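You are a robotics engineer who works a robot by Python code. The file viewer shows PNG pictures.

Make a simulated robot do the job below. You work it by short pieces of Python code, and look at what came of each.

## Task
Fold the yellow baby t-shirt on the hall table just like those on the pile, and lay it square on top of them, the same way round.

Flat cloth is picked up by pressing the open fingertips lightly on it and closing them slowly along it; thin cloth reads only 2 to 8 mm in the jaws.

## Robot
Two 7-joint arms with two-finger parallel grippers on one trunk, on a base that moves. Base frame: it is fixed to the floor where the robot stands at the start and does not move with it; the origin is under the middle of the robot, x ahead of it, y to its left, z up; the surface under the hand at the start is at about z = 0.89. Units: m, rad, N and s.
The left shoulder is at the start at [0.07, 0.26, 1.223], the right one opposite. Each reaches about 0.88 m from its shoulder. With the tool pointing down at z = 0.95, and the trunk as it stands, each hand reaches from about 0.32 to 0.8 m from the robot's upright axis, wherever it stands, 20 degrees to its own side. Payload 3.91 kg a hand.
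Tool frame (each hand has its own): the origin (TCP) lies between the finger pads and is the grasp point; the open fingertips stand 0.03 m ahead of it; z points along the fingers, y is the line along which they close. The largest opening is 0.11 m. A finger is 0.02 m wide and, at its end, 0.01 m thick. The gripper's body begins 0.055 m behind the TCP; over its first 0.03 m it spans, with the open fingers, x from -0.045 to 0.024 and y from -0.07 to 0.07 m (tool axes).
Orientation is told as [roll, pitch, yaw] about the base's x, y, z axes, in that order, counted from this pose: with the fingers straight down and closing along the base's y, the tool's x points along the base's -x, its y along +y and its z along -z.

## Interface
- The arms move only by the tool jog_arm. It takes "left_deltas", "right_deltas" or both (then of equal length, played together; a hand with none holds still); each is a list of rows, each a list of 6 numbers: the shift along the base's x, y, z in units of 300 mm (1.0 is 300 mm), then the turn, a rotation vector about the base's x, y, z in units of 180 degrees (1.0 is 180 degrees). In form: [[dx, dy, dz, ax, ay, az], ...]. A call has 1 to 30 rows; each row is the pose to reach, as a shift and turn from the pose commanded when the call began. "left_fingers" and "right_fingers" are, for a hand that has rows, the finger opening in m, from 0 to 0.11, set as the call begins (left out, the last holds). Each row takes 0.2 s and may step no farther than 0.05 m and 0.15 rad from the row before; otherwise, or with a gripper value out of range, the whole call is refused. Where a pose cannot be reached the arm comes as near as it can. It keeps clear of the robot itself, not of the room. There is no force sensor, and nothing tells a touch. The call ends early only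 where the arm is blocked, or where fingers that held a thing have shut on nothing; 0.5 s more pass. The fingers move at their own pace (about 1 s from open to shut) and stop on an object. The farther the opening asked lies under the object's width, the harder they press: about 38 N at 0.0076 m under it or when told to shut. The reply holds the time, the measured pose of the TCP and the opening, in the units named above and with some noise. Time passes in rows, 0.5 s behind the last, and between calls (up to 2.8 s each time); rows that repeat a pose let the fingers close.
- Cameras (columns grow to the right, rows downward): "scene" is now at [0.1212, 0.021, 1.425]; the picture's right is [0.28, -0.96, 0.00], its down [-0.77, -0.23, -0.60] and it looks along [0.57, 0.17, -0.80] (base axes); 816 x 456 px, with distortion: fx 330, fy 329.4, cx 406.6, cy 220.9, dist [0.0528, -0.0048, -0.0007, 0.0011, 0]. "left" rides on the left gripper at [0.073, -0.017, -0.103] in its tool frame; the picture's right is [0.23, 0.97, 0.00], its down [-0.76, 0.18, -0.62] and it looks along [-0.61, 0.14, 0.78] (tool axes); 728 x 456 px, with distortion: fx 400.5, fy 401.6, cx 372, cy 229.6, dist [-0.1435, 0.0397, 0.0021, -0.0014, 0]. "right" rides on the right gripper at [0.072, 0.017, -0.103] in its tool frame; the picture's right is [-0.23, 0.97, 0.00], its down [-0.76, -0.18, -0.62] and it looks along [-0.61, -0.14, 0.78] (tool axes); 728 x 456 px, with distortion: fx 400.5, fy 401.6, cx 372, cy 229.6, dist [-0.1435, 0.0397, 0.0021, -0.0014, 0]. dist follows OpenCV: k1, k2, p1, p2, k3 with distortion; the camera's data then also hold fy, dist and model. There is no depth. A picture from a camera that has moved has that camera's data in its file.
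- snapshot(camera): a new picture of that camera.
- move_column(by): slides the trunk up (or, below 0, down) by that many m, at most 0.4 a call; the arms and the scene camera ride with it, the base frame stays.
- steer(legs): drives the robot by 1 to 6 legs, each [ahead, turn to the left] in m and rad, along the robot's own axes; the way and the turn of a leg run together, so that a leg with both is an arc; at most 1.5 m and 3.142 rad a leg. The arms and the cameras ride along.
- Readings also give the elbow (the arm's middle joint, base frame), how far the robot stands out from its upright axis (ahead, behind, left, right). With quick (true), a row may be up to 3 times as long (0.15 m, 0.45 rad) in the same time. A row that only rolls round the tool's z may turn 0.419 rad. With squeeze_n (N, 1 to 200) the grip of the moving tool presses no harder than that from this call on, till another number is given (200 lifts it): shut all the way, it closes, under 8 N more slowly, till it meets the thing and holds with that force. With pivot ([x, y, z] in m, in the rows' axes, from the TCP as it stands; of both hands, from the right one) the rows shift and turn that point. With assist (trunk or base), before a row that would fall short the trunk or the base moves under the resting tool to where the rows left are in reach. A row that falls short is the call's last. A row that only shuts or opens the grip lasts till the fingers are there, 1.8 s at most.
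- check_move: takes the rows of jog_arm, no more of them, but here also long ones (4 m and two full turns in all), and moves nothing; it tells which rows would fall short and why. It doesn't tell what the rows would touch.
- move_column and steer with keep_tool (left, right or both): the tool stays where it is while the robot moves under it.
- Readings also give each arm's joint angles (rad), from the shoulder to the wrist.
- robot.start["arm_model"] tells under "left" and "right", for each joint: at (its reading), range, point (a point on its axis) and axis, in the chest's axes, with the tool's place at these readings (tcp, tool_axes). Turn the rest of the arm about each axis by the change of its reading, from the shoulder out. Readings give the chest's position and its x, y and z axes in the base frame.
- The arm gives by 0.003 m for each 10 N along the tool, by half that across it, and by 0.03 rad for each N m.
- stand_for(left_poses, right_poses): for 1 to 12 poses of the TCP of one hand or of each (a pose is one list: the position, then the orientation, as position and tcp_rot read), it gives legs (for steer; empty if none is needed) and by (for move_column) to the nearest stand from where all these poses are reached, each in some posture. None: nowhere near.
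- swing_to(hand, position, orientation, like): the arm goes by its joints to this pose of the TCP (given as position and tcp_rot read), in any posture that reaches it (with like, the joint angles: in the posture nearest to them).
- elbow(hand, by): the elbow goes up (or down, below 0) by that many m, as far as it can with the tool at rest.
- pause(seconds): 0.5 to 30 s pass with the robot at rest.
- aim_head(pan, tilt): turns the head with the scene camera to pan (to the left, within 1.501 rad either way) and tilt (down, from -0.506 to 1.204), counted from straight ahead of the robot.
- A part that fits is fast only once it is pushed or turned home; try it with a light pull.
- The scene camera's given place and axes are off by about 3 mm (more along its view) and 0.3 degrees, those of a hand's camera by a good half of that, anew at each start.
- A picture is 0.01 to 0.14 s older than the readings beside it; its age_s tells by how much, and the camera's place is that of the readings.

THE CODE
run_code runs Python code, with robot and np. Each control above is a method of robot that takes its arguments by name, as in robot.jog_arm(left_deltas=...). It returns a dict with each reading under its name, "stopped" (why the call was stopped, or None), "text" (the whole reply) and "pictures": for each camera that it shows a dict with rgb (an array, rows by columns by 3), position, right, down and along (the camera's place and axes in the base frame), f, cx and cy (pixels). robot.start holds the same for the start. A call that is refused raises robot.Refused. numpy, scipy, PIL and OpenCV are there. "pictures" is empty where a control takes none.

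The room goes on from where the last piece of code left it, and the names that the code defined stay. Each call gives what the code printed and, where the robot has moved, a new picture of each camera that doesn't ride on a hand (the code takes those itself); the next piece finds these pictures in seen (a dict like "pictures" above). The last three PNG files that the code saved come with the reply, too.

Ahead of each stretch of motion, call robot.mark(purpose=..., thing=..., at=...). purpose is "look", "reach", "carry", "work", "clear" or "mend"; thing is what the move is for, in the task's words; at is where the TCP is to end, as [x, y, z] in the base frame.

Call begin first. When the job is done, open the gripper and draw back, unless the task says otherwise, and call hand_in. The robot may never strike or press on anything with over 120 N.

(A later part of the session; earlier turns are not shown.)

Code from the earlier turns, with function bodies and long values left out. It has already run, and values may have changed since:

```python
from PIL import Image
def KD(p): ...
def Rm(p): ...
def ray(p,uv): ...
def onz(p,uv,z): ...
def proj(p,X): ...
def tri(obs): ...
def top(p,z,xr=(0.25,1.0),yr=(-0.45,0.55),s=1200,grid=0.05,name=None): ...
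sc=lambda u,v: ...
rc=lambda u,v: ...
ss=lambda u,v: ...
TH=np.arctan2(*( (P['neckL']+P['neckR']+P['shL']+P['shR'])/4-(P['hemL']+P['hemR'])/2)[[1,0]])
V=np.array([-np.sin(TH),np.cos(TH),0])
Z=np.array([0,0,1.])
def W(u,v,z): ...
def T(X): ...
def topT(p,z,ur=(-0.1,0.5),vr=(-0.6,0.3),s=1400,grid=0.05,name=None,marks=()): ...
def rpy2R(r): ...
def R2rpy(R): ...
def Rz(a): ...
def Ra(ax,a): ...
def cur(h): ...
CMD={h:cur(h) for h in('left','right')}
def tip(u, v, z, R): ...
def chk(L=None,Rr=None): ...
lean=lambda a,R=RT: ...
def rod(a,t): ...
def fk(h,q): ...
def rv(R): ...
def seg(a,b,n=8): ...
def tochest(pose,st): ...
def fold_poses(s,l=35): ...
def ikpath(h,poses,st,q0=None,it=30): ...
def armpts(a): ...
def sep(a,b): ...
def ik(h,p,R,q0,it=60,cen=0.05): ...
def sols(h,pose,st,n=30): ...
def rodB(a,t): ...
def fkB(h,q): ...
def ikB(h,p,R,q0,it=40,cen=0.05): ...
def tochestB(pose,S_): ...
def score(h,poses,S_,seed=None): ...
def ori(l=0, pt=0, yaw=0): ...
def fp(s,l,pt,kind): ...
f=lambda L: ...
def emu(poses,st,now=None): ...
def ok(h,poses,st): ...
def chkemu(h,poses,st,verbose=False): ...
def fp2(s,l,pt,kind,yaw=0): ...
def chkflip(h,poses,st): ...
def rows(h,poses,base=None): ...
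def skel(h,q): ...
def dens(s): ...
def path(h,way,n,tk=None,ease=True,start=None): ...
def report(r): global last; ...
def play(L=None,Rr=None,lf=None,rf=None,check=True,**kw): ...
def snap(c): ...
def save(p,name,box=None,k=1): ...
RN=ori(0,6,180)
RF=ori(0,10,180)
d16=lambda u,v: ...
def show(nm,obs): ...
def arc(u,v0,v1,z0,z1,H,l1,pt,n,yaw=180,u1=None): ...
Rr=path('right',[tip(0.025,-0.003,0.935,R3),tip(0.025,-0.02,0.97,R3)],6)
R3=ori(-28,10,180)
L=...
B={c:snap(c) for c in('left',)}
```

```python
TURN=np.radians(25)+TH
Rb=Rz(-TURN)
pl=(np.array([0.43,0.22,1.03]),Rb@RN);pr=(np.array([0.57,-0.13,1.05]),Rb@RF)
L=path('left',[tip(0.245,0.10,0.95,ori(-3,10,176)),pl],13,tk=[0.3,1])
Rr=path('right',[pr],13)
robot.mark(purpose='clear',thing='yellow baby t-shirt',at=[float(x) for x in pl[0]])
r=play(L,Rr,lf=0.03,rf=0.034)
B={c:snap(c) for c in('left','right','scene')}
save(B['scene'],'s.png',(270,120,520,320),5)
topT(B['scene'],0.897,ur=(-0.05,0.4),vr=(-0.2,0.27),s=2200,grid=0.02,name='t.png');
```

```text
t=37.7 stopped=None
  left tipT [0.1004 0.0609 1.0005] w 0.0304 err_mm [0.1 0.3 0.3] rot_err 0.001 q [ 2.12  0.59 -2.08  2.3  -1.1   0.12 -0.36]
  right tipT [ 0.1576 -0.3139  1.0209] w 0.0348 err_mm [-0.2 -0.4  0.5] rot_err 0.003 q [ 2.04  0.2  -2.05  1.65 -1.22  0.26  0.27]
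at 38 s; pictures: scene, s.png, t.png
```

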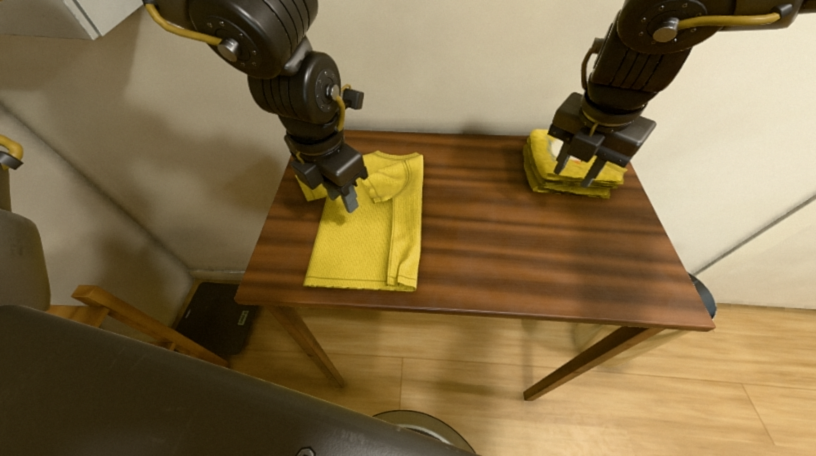

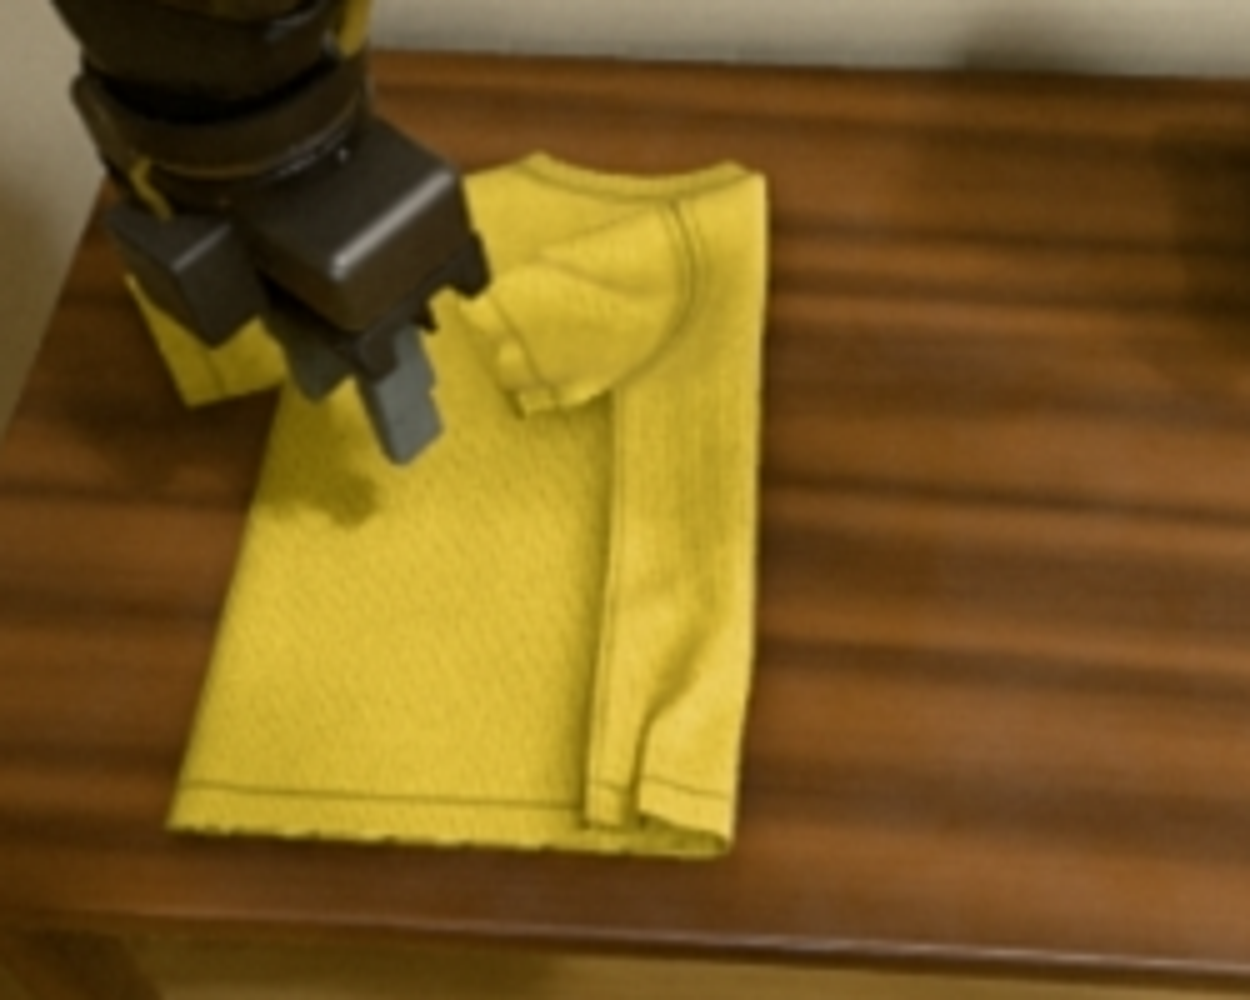

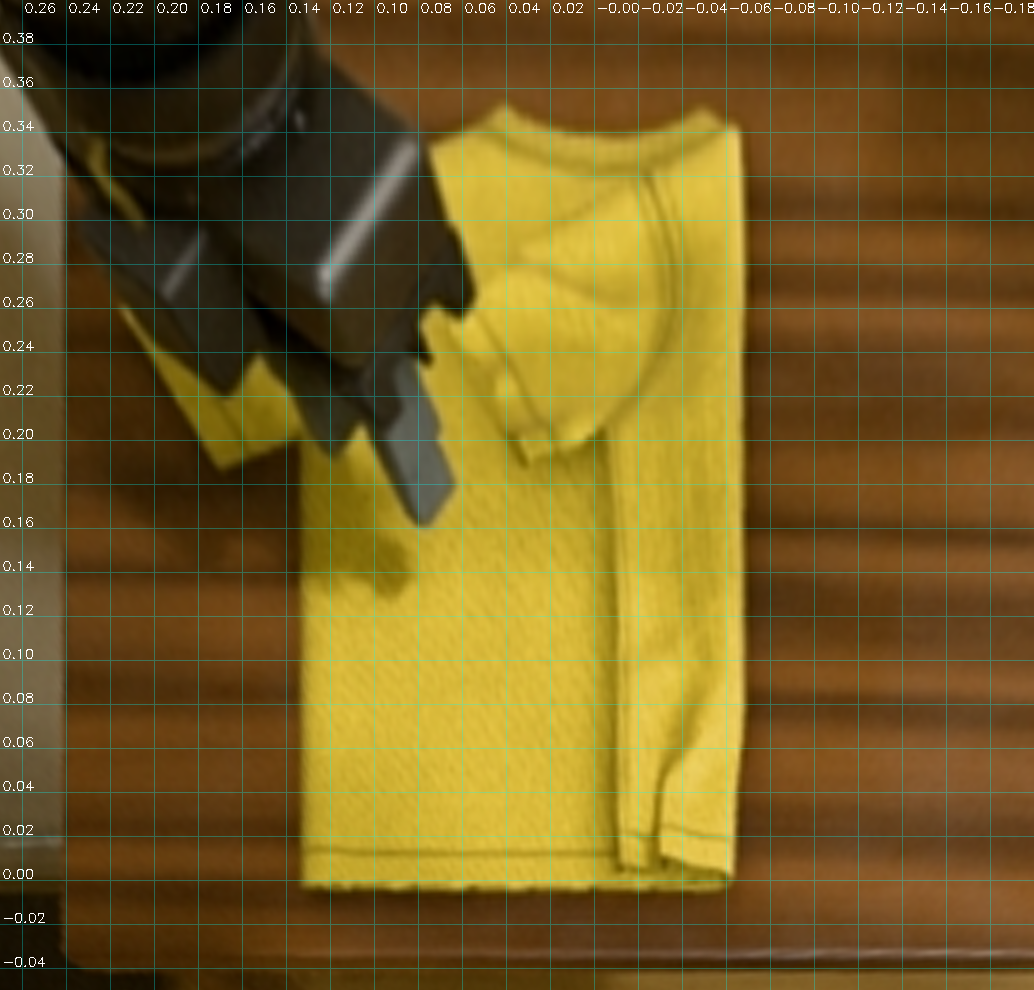

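```python
save(B['left'],'l.png',k=1.6);save(B['right'],'r.png',k=1.6)
F1=dict(B)
```

```text
at 38 s; pictures: l.png, r.png
```

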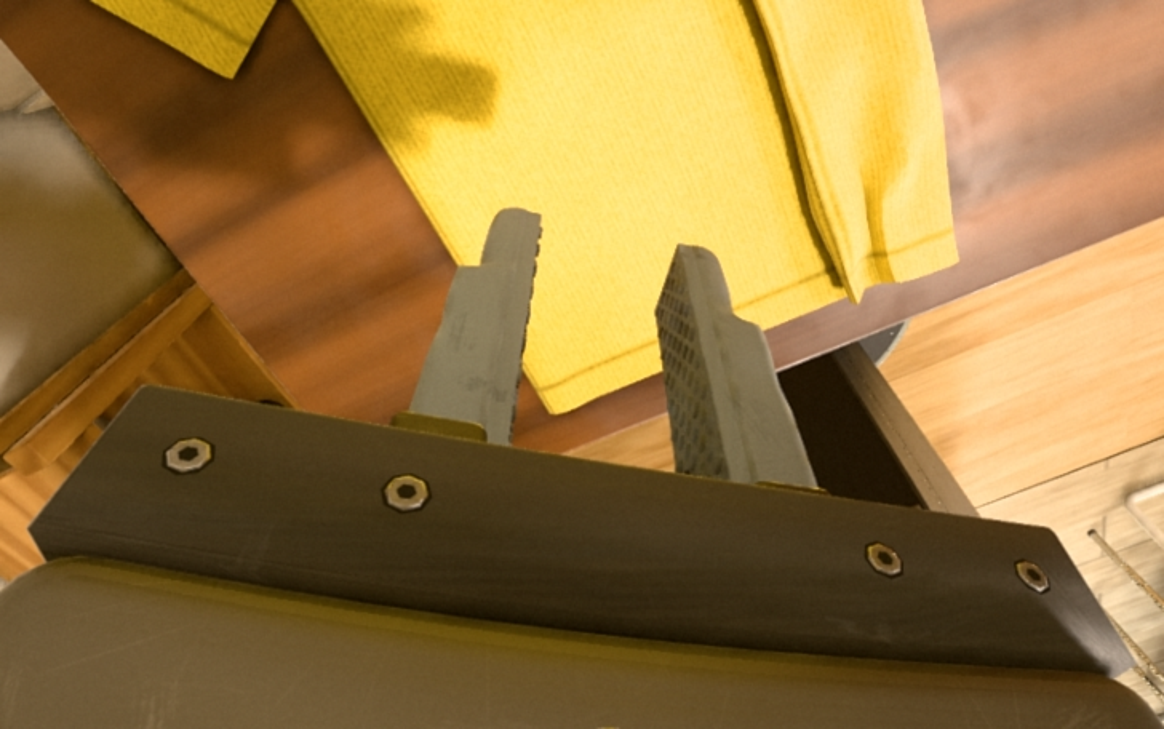

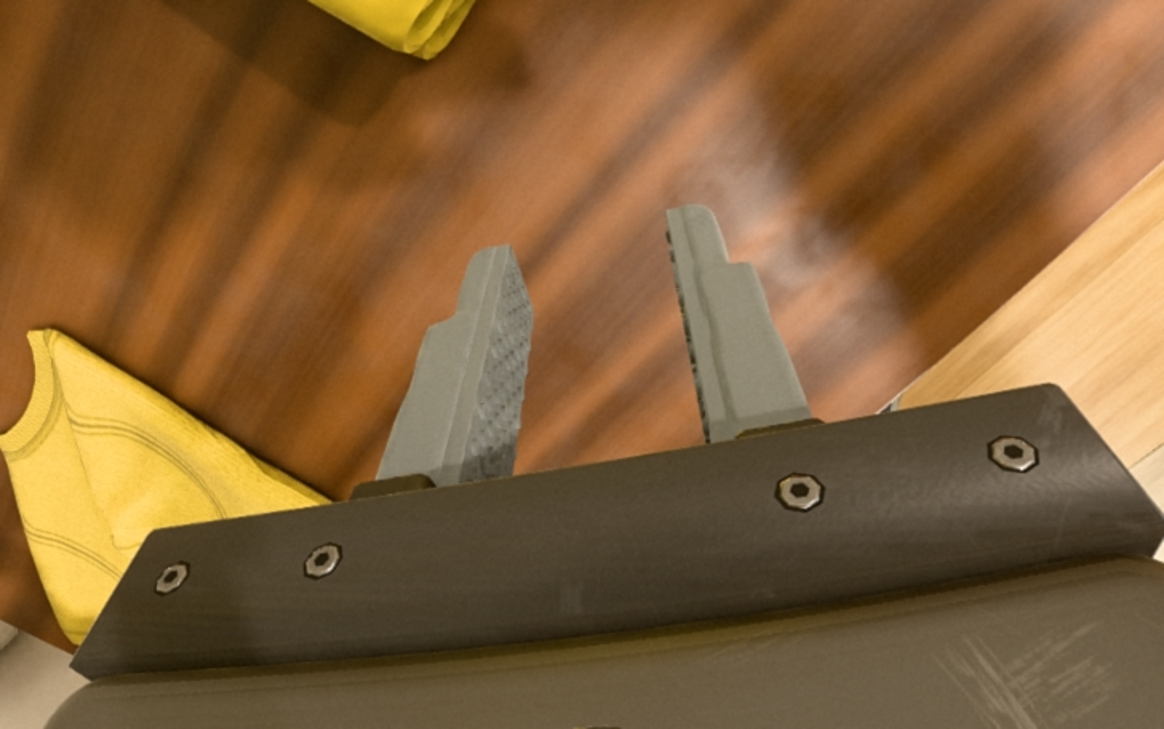

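```python
show('hem corner',[(B['left'],d16(857,303)),(B['scene'],ss(588,822))])
show('hem kink',[(B['left'],d16(897,282)),(B['scene'],ss(638,809))])
show('hem fold',[(B['left'],d16(958,262)),(B['scene'],ss(733,842))])
show('hemL',[(B['left'],d16(552,414)),(B['scene'],ss(166,828))])
show('cufLlo',[(B['left'],d16(232,78)),(B['scene'],ss(192,407))])
show('shoulder seam',[(B['right'],d16(68,414)),(B['scene'],ss(672,202))])
show('neckR',[(B['right'],d16(28,333)),(B['scene'],ss(732,163))])
show('fold top',[(B['right'],d16(52,329)),(B['scene'],ss(764,175))])
show('neckL',[(B['right'],d16(0,436)),(B['scene'],ss(540,152))])
for z in(0.895,0.9):print(z,'fold line from right cam',T(onz(B['right'],[d16(52,329),d16(150,388),d16(250,452),d16(330,500)],z))[:,:2].round(4).tolist())
print('sleeve tip',T(onz(B['right'],[d16(117,549)],0.898)).round(4))
```

```text
hem corner [ 0.0016 -0.0151  0.9078] [array([-1.6,  1.1]), array([ 0.8, -0.2])]
hem kink [ 0.0059 -0.0322  0.911 ] [array([-2. ,  1.3]), array([ 0.9, -0.3])]
hem fold [-0.0012 -0.0636  0.9029] [array([ 0.1, -0. ]), array([-0., -0.])]
hemL [-0.0023  0.1316  0.8942] [array([-2.5,  1.6]), array([1.3, 0.2])]
cufLlo [0.1868 0.1674 0.8956] [array([-2.7,  1.2]), array([0.8, 0.3])]
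shoulder seam [ 0.3113 -0.025   0.9035] [array([-2.8,  0.6]), array([0.3, 1. ])]
neckR [ 0.351  -0.0511  0.893 ] [array([-2.8,  0.4]), array([0.2, 0.9])]
fold top [ 0.3381 -0.0667  0.8968] [array([-3.8,  0.6]), array([0.4, 1.2])]
neckL [0.3513 0.04   0.893 ] [array([-4.7,  1. ]), array([0.4, 1.6])]
0.895 fold line from right cam [[0.3363, -0.0678], [0.277, -0.0703], [0.2139, -0.0696], [0.1622, -0.0701]]
0.9 fold line from right cam [[0.3335, -0.0732], [0.2753, -0.0756], [0.2133, -0.0749], [0.1626, -0.0754]]
sleeve tip [[0.2552 0.0681 0.898 ]]
at 38 s; pictures: none, as the robot has not moved
```

```python
robot.mark(purpose='reach',thing='yellow baby t-shirt, left side',at=[float(x) for x in tip(0.25,0.18,0.95,RF)[0]])
r=robot.steer(legs=[[0.0,float(TURN)]]);last=r;print(r['text'])
r=robot.aim_head(pan=-0.33,tilt=0.929);last=r
for h in CMD: CMD[h]=cur(h)
report(r)
B={c:snap(c) for c in('left','right','scene')}
topT(B['scene'],0.894,name='t.png',marks=[(0.431,0.242),(-0.03,0.242),(-0.03,-0.535),(0.429,-0.534),(-0.0016,0.133),(0.2636,0.2166),(0.1885,0.17)]);
save(B['left'],'l.png',k=1.6);save(B['right'],'r.png',k=1.6)
```

```text
clock: 40.1
left_position: [0.2021, 0.4391, 1.0295]
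left_tcp_rot: [0.002, 0.105, -2.908]
left_width: 0.0304
left_joint angles: [2.119, 0.586, -2.075, 2.297, -1.101, 0.122, -0.356]
left_elbow: [0.005, 0.574, 1.382]
right_position: [0.5289, 0.251, 1.0495]
right_tcp_rot: [0.003, 0.173, -2.908]
right_width: 0.0348
right_joint angles: [2.037, 0.199, -2.047, 1.644, -1.215, 0.262, 0.272]
right_elbow: [0.515, 0.014, 1.379]
trunk travel left (down, up): [-0.733, 0.207]
robot x, y, heading: [0.0005, -0.0002, 0.67]
stands out: [0.64, 0.28, 0.52, 0.38]
chest position: [0.0009, -0.0004, 1.2226]
chest axes: [[0.7844, 0.6202, -0.0003], [-0.6202, 0.7844, 0.0008], [0.0007, -0.0004, 1.0]]
head pan, tilt: [0.284, 0.929]
t=41.5 stopped=None
  left tipT [-0.0709  0.3286  0.9995] w 0.0304 err_mm [0. 0. 0.] rot_err 0.000 q [ 2.12  0.59 -2.08  2.3  -1.1   0.12 -0.36]
  right tipT [0.2059 0.0703 1.0201] w 0.0348 err_mm [0. 0. 0.] rot_err 0.000 q [ 2.04  0.2  -2.05  1.64 -1.22  0.26  0.27]
at 41 s; pictures: scene, t.png, l.png, r.png
```

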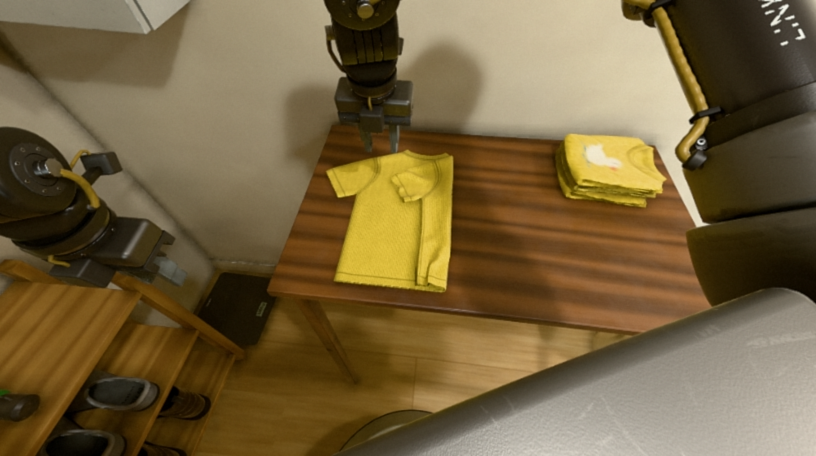

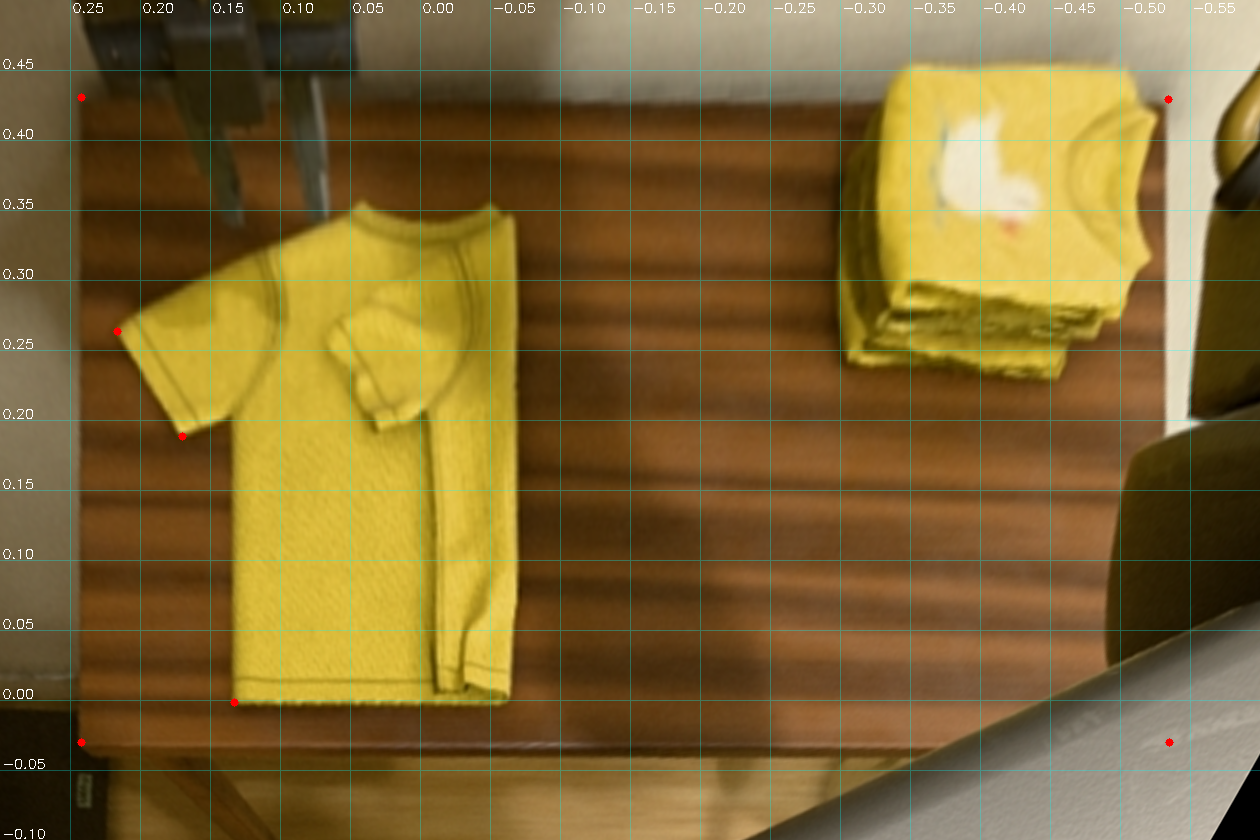

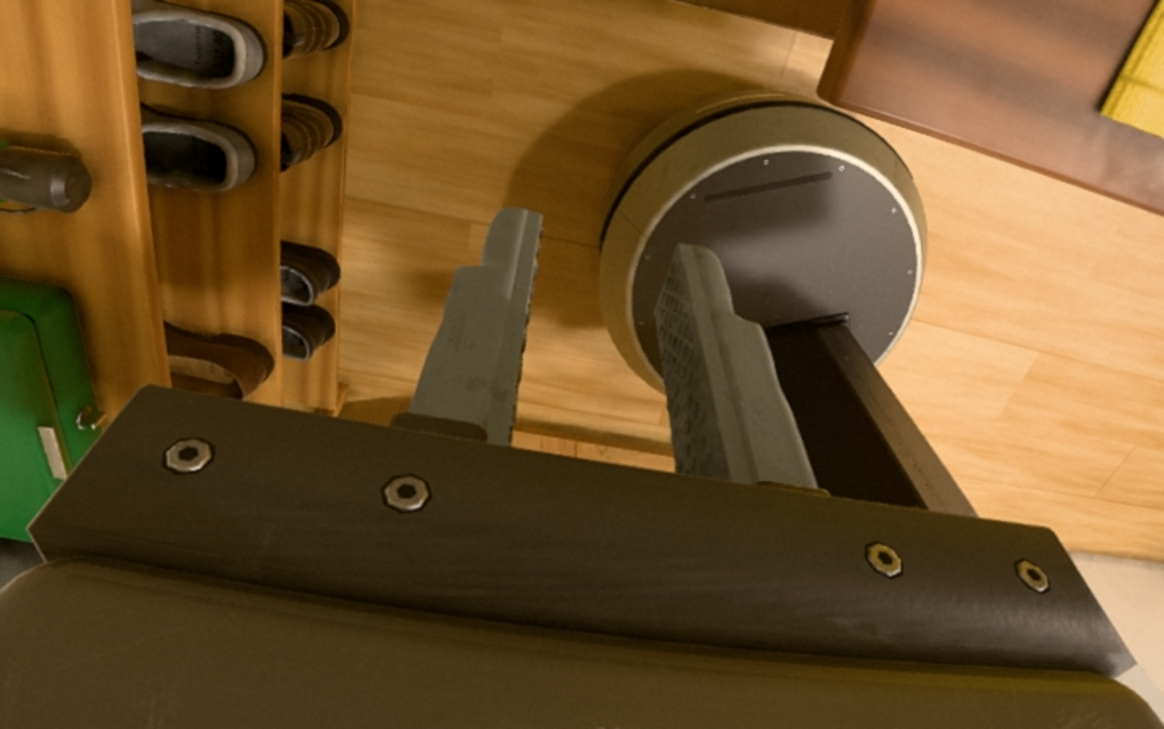

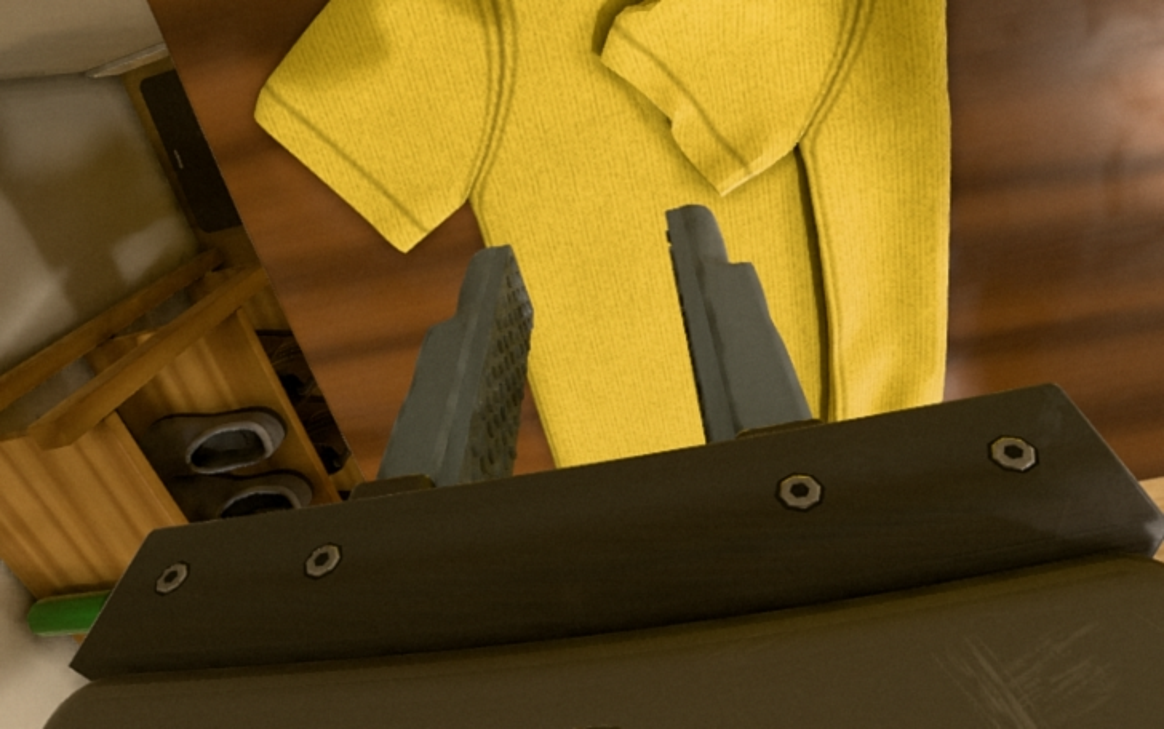

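```python
def low(u,v,z,R,w,side):
    """pose with the lowest corner of the finger on that v side at height z, its tip centre at u,v"""
    y=R[:,1]*np.sign(R[:,1]@V)*side
    c=y*(w/2+0.005);dz=0.005*abs(y[2])+0.009*abs(R[2,0])
    return (W(u,v,z+dz)-c-0.03*R[:,2],R)
RLm=ori(-25,4,180);RRm=ori(-18,6,180)
a=[low(0.04,-0.033,0.94,RLm,0.03,1),low(0.04,-0.034,0.899,RLm,0.03,1),low(0.04,-0.066,0.8985,RLm,0.03,1)]
b=[low(0.245,-0.031,0.94,RRm,0.035,1),low(0.245,-0.032,0.8985,RRm,0.035,1),low(0.245,-0.056,0.898,RRm,0.035,1)]
print(robot.check_move(left_deltas=rows('left',a),right_deltas=rows('right',b))['text'])
robot.mark(purpose='mend',thing='yellow baby t-shirt, right fold too far in',at=[float(x) for x in a[2][0]])
L=path('left',a[:2],15,tk=[0.75,1]);Rr=path('right',b[:2],15,tk=[0.75,1])
r=play(L,Rr)
B={c:snap(c) for c in('left','right')}
save(B['left'],'l.png',k=1.6);save(B['right'],'r.png',k=1.6)
```

```text
every row is in reach
Traceback (most recent call last):
  File "code37", line 13, in <module>
    r=play(L,Rr)
  File "code18", line 33, in play
    r=robot.jog_arm(**a,**kw)
Refused: row 5 steps farther than a row can; nothing moved
at 41 s; pictures: scene
```

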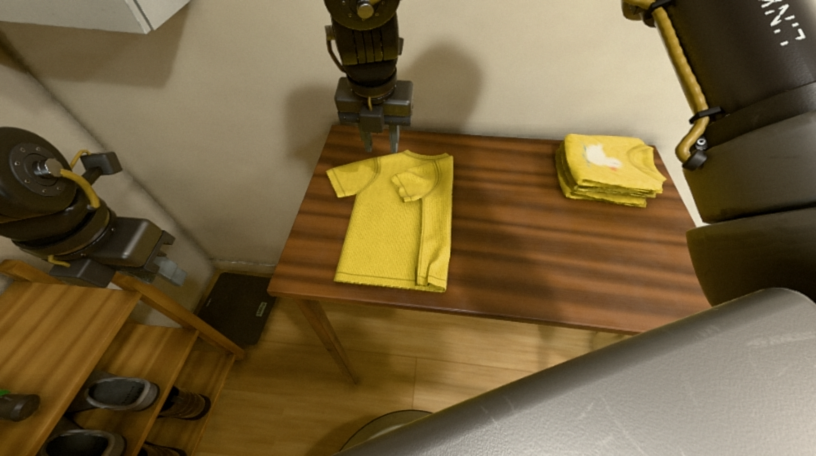

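```python
L=path('left',a[:2],22,tk=[0.8,1],ease=0.7);Rr=path('right',b[:2],22,tk=[0.8,1],ease=0.7)
r=play(L,Rr)
B={c:snap(c) for c in('left','right')}
save(B['left'],'l.png',k=1.6);save(B['right'],'r.png',k=1.6)
```

```text
t=46.3 stopped=None
  left tipT [ 0.04   -0.0527  0.91  ] w 0.0304 err_mm [ 0.1 -0.6 -0.2] rot_err 0.002 q [ 1.7  -0.17 -1.9   1.73 -0.76  0.05 -0.07]
  right tipT [ 0.2456 -0.054   0.9075] w 0.0348 err_mm [ 0.5 -0.5 -0.5] rot_err 0.004 q [ 1.88  0.2  -2.33  1.54 -1.22  0.26  0.08]
at 46 s; pictures: scene, l.png, r.png
```

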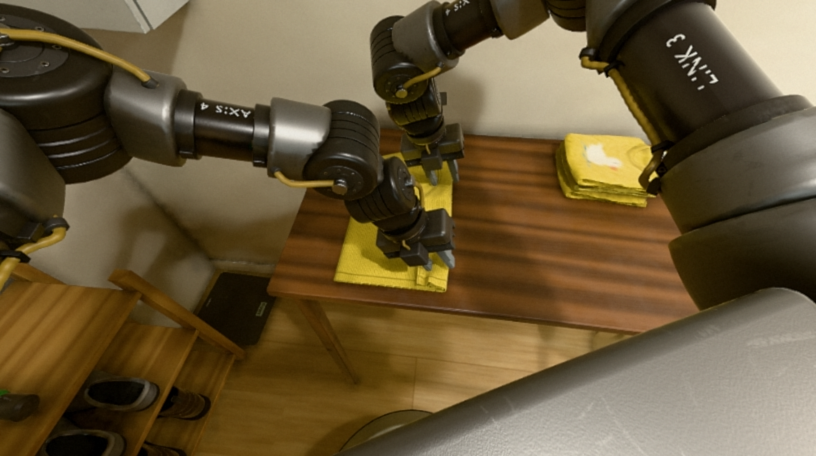

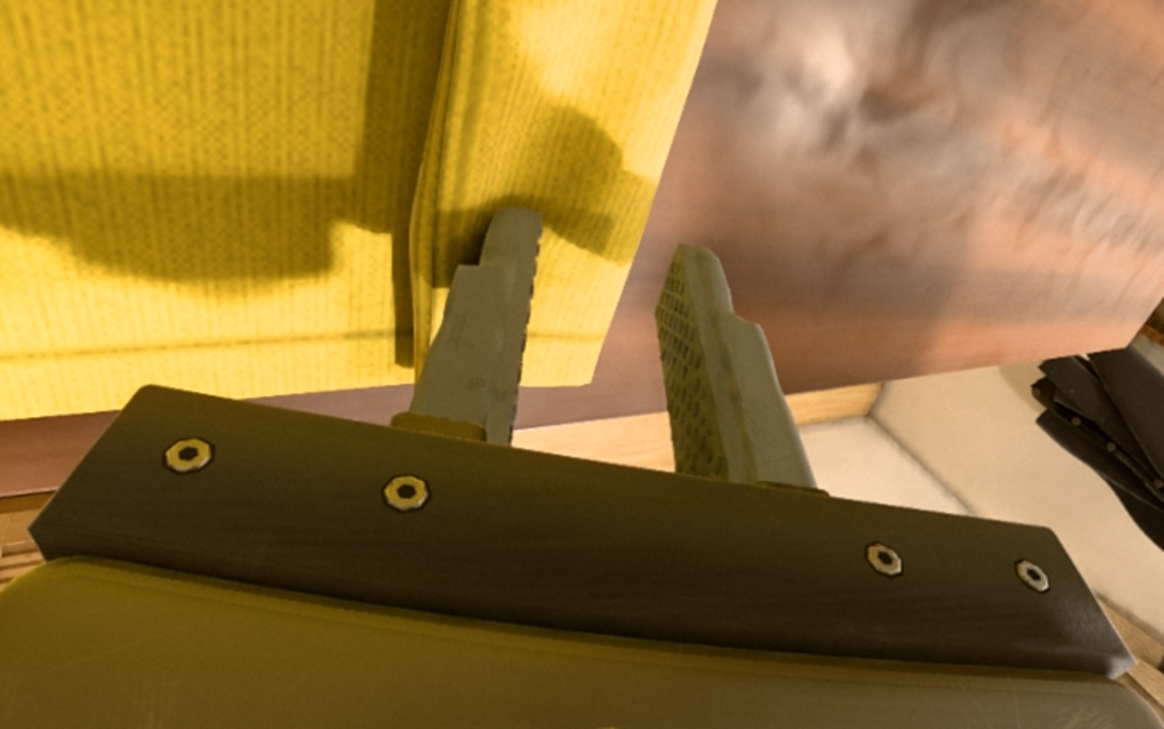

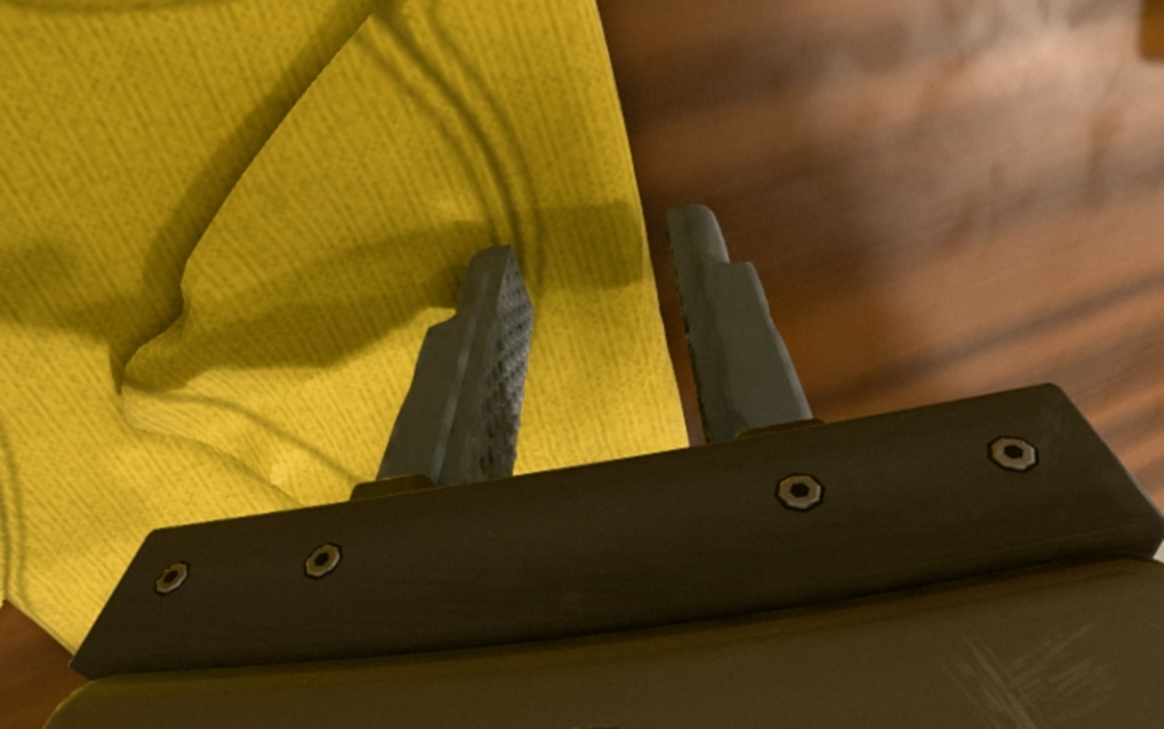

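```python
Bp=dict(B)
a2=low(0.04,-0.060,0.8985,RLm,0.03,1)
L=path('left',[a2],7);Rr=path('right',[b[2]],7)
r=play(L,Rr)
B={c:snap(c) for c in('left','right','scene')}
def pair(name,ims): Image.fromarray(np.hstack(ims)).save(name)
pair('t.png',[topT(x['right'],0.899,ur=(0.15,0.35),vr=(-0.12,0.12),s=2600,grid=0.02) for x in(Bp,B)])
pair('t2.png',[topT(x['left'],0.899,ur=(-0.04,0.14),vr=(-0.12,0.12),s=2600,grid=0.02) for x in(Bp,B)])
```

```text
t=48.2 stopped=None
  left tipT [ 0.0401 -0.0784  0.9101] w 0.0304 err_mm [ 0.2 -0.3  0.4] rot_err 0.002 q [ 1.7  -0.23 -1.89  1.68 -0.77  0.05 -0.05]
  right tipT [ 0.2454 -0.0775  0.9079] w 0.0348 err_mm [ 0.3 -0.1  0.4] rot_err 0.004 q [ 1.89  0.26 -2.34  1.61 -1.22  0.22  0.09]
at 48 s; pictures: scene, t.png, t2.png
```

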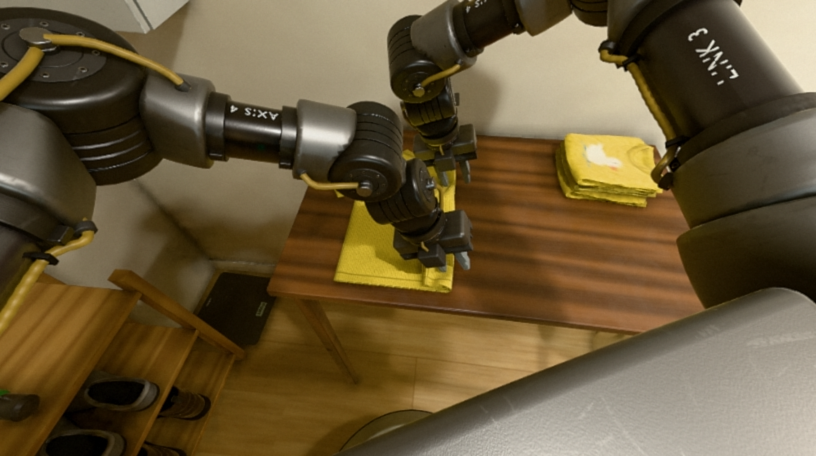

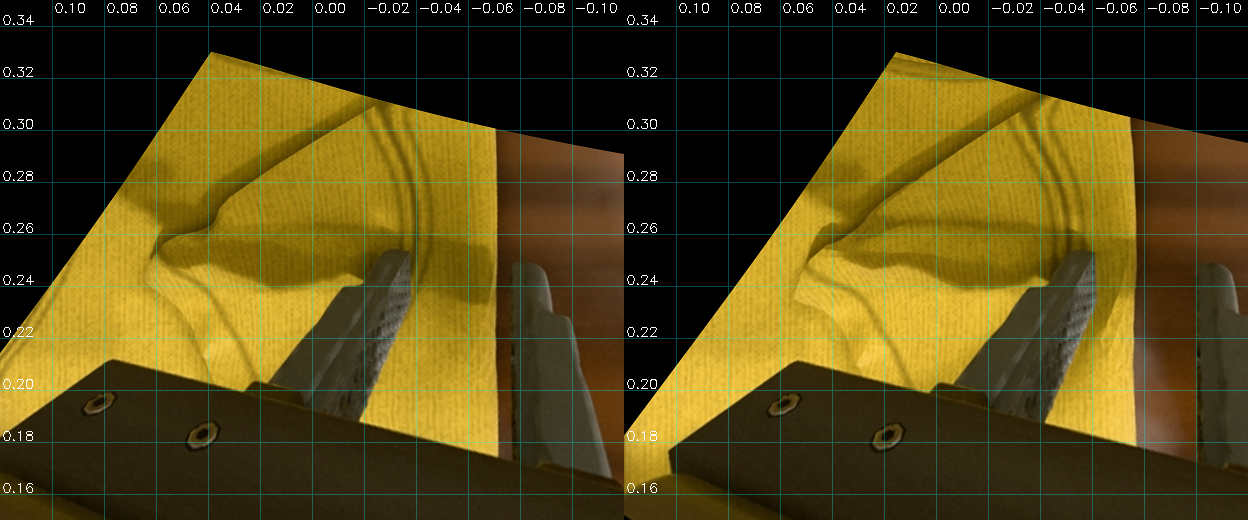

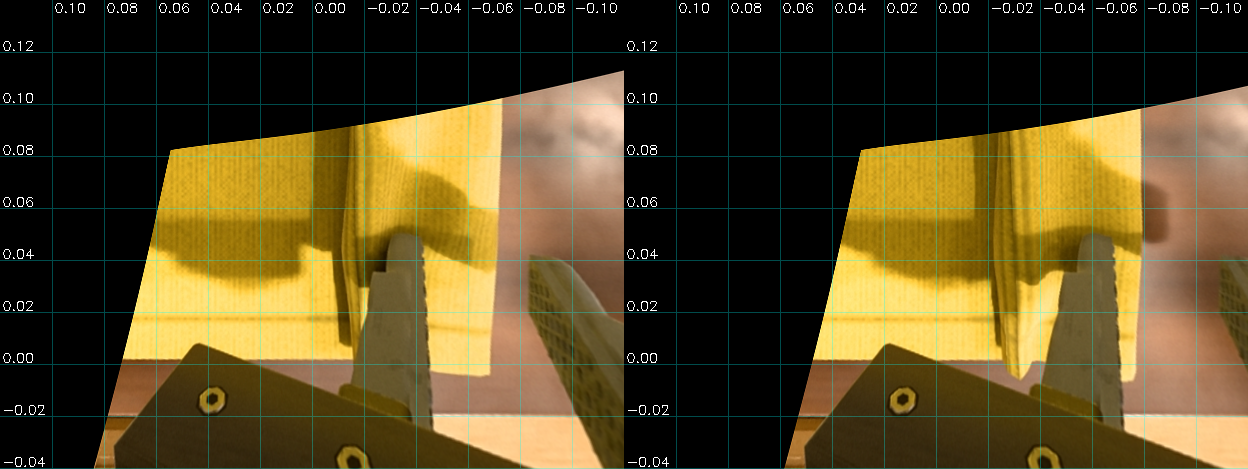

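```python
gL=(0.025,0.115);gR=(0.25,0.1825)
upL=(CMD['left'][0]+Z*0.035,CMD['left'][1]);upR=(CMD['right'][0]+Z*0.035,CMD['right'][1])
L=path('left',[upL,tip(0.03,0.04,0.96,ori(-10,6,180)),tip(*gL,0.915,RN)],17,tk=[0.2,0.6,1])
Rr=path('right',[upR,tip(0.25,0.08,0.96,ori(-8,9,180)),tip(*gR,0.915,RF)],17,tk=[0.2,0.6,1])
robot.mark(purpose='reach',thing='yellow baby t-shirt, left sleeve and hem corner',at=[float(x) for x in tip(*gR,0.8925,RF)[0]])
r=play(L,Rr)
B={c:snap(c) for c in('left','right','scene')}
topT(B['right'],0.893,ur=(0.15,0.33),vr=(0.0,0.26),s=4000,grid=0.02,name='t.png',marks=[(0.25,0.2),(0.25,0.165)])
topT(B['left'],0.893,ur=(-0.04,0.12),vr=(-0.1,0.18),s=4000,grid=0.02,name='t2.png',marks=[(0.025,0.13),(0.025,0.10)])
b=[tip(*gR,0.892,RF),tip(0.25,0.076,0.98,ori(10,10,180)),tip(0.25,-0.02,0.91,ori(20,10,180)),tip(0.25,-0.08,0.91,ori(5,10,180))]
a=[tip(*gL,0.892,RN),tip(0.025,0.076,0.925,RN),tip(0.025,0.06,0.905,ori(12,6,180)),tip(0.025,0.015,0.91,ori(2,6,180))]
print(robot.check_move(left_deltas=rows('left',a),right_deltas=rows('right',b))['text'])
```

```text
t=52.1 stopped=None
  left tipT [0.0247 0.1147 0.9153] w 0.0304 err_mm [-0.2 -0.3  0.3] rot_err 0.003 q [ 1.89 -0.09 -2.02  1.91 -1.01  0.04 -0.04]
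  right tipT [0.2501 0.1821 0.9143] w 0.0348 err_mm [ 0.2 -0.3 -0.6] rot_err 0.005 q [ 1.74 -0.16 -2.19  0.92 -1.14  0.35  0.  ]
every row is in reach
at 52 s; pictures: scene, t.png, t2.png
```

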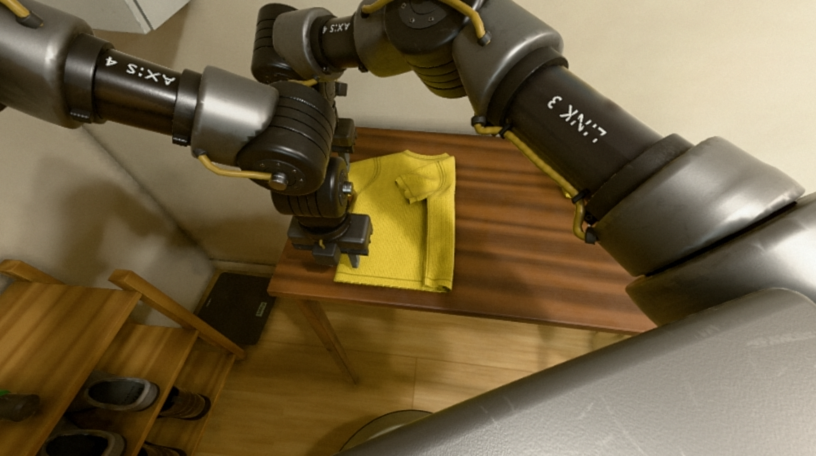

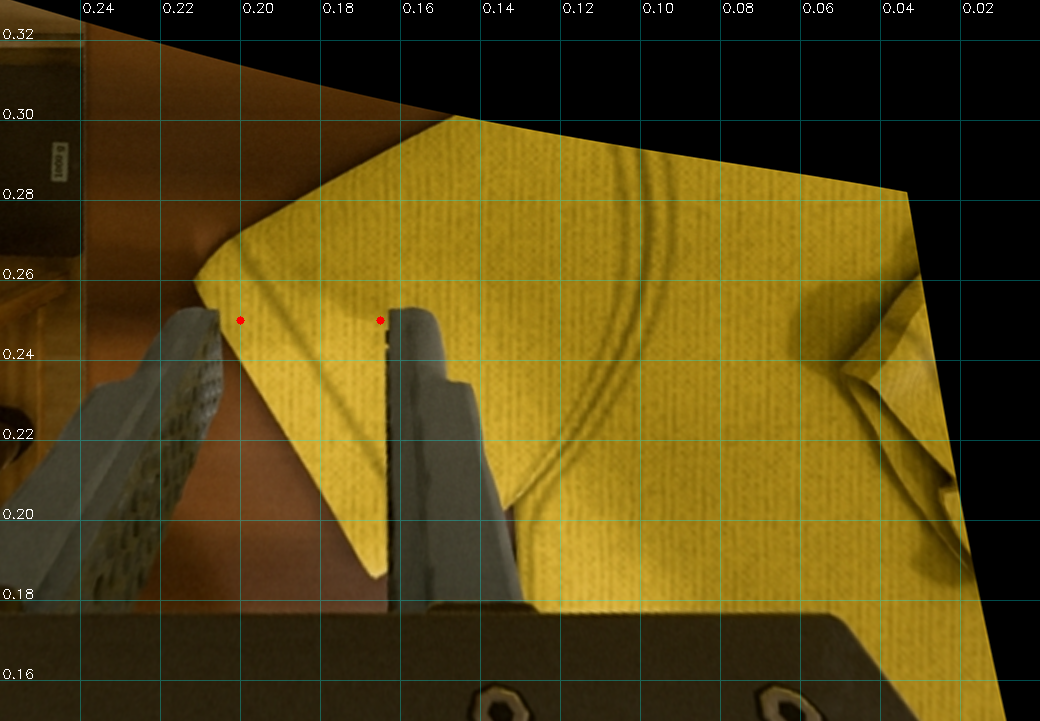

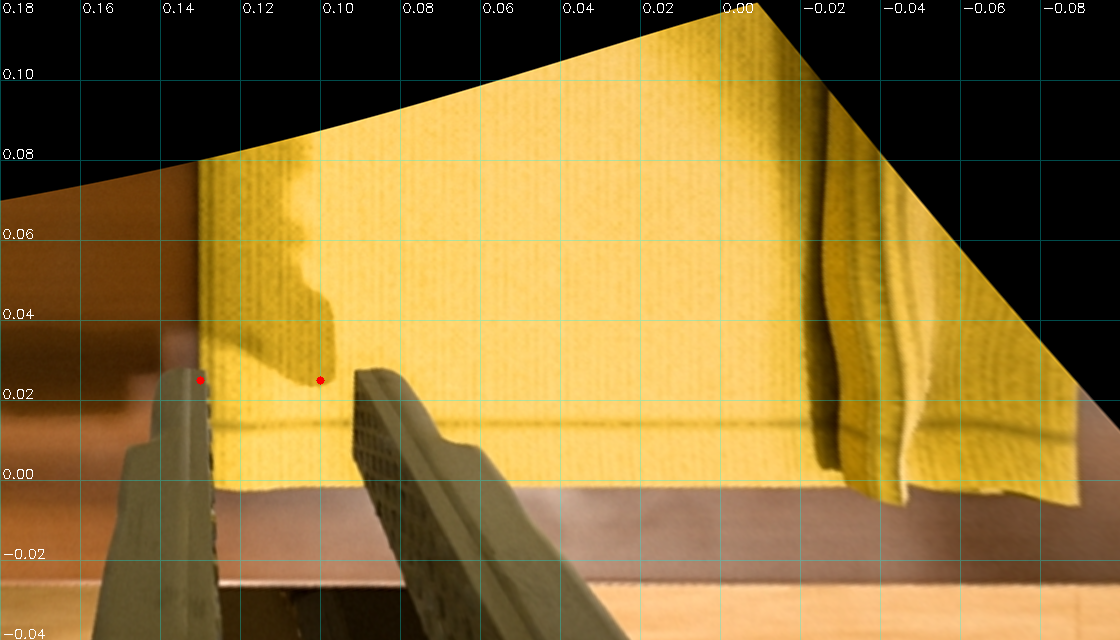

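```python
save(B['scene'],'s.png',(330,135,490,305),7)
save(B['left'],'l.png',(400,0,728,280),3)
topT(B['scene'],0.897,ur=(-0.05,0.4),vr=(-0.15,0.2),s=2200,grid=0.02,name='t.png');
```

```text
at 52 s; pictures: s.png, l.png, t.png
```

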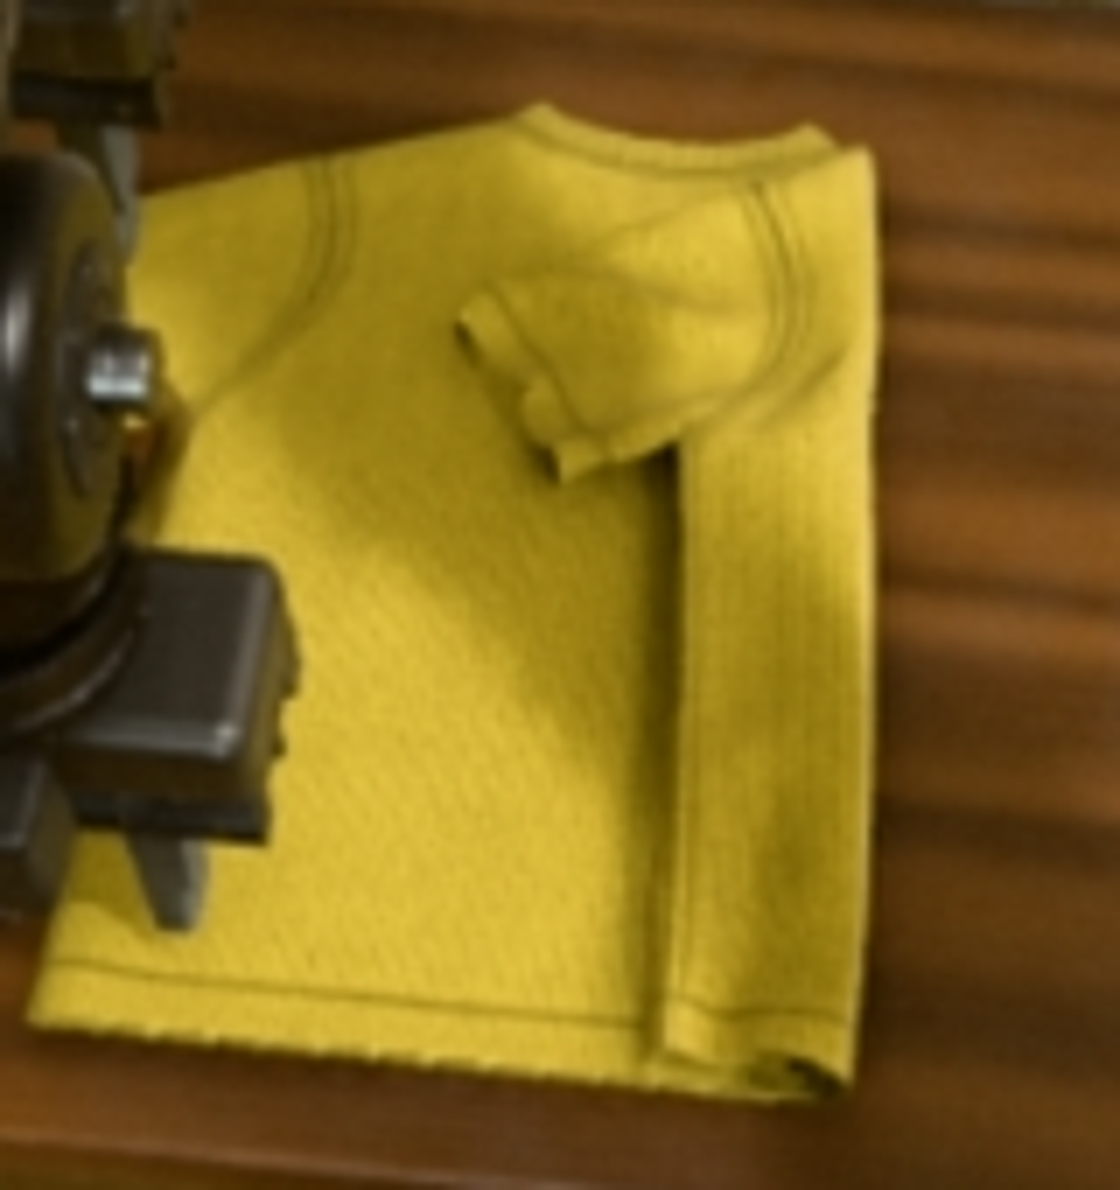

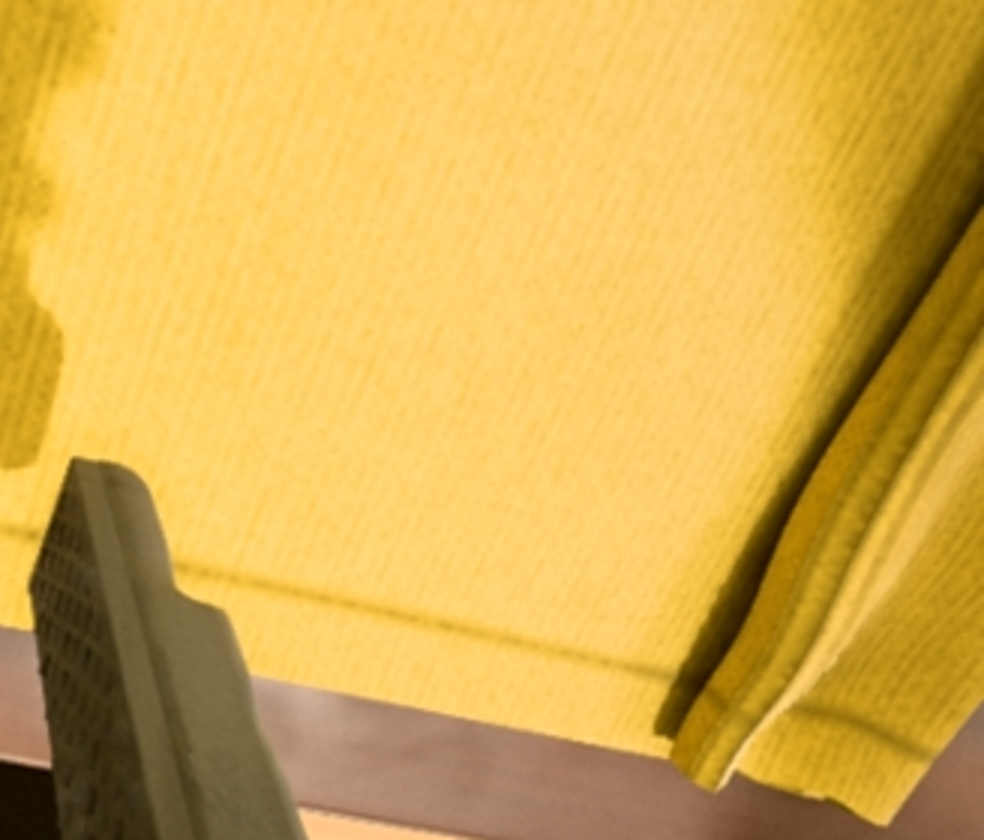

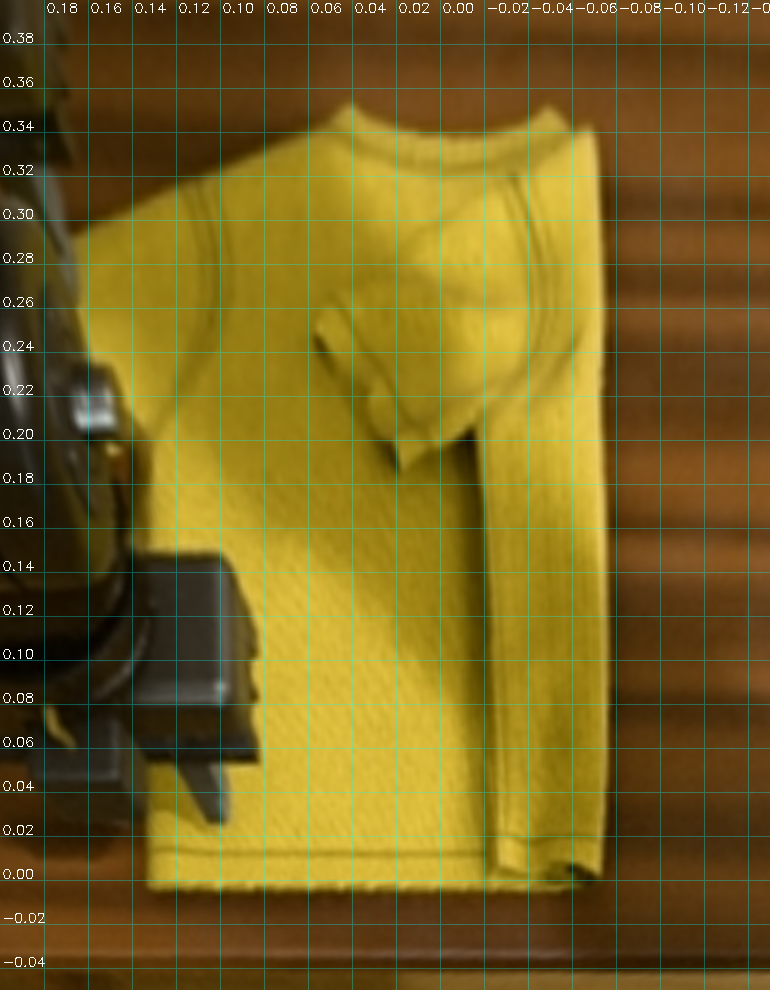

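```python
gL=(0.025,0.112);gR=(0.25,0.1785)
L=path('left',[tip(*gL,0.8915,RN)],5);Rr=path('right',[tip(*gR,0.8928,RF)],5)
r=play(L,Rr)
ez=[T(cur(h)[0])[2]-T(CMD[h][0])[2] for h in('left','right')]
if min(ez)>0.0006:
    L=path('left',[tip(0.025,0.1,0.8915,RN)],8,ease=False);Rr=path('right',[tip(0.25,0.164,0.8928,RF)],10,ease=False)
    L+=[L[-1]]*3;Rr+=[Rr[-1]]
    r=play(L,Rr,lf=0.0,rf=0.0,squeeze_n=6)
B={c:snap(c) for c in('left','right')}
save(B['left'],'l.png',(180,0,560,300),3);save(B['right'],'r.png',(180,0,560,300),3)
```

```text
t=53.7 stopped=None
  left tipT [0.0249 0.1118 0.8931] w 0.0303 err_mm [-0.1 -0.1  1.6] rot_err 0.002 q [ 1.84 -0.1  -2.05  1.89 -1.    0.   -0.05]
  right tipT [0.2495 0.1781 0.8939] w 0.0338 err_mm [-0.4 -0.4  1.2] rot_err 0.004 q [ 1.71 -0.14 -2.19  0.93 -1.12  0.31  0.01]
t=56.1 stopped=None
  left tipT [0.0246 0.0998 0.8934] w 0.0043 err_mm [-0.5 -0.2  1.9] rot_err 0.007 q [ 1.84 -0.13 -2.04  1.88 -1.01 -0.   -0.03]
  right tipT [0.2495 0.1639 0.8939] w 0.0043 err_mm [-0.4 -0.1  1.2] rot_err 0.005 q [ 1.72 -0.09 -2.16  1.02 -1.11  0.26  0.04]
at 56 s; pictures: scene, l.png, r.png
```

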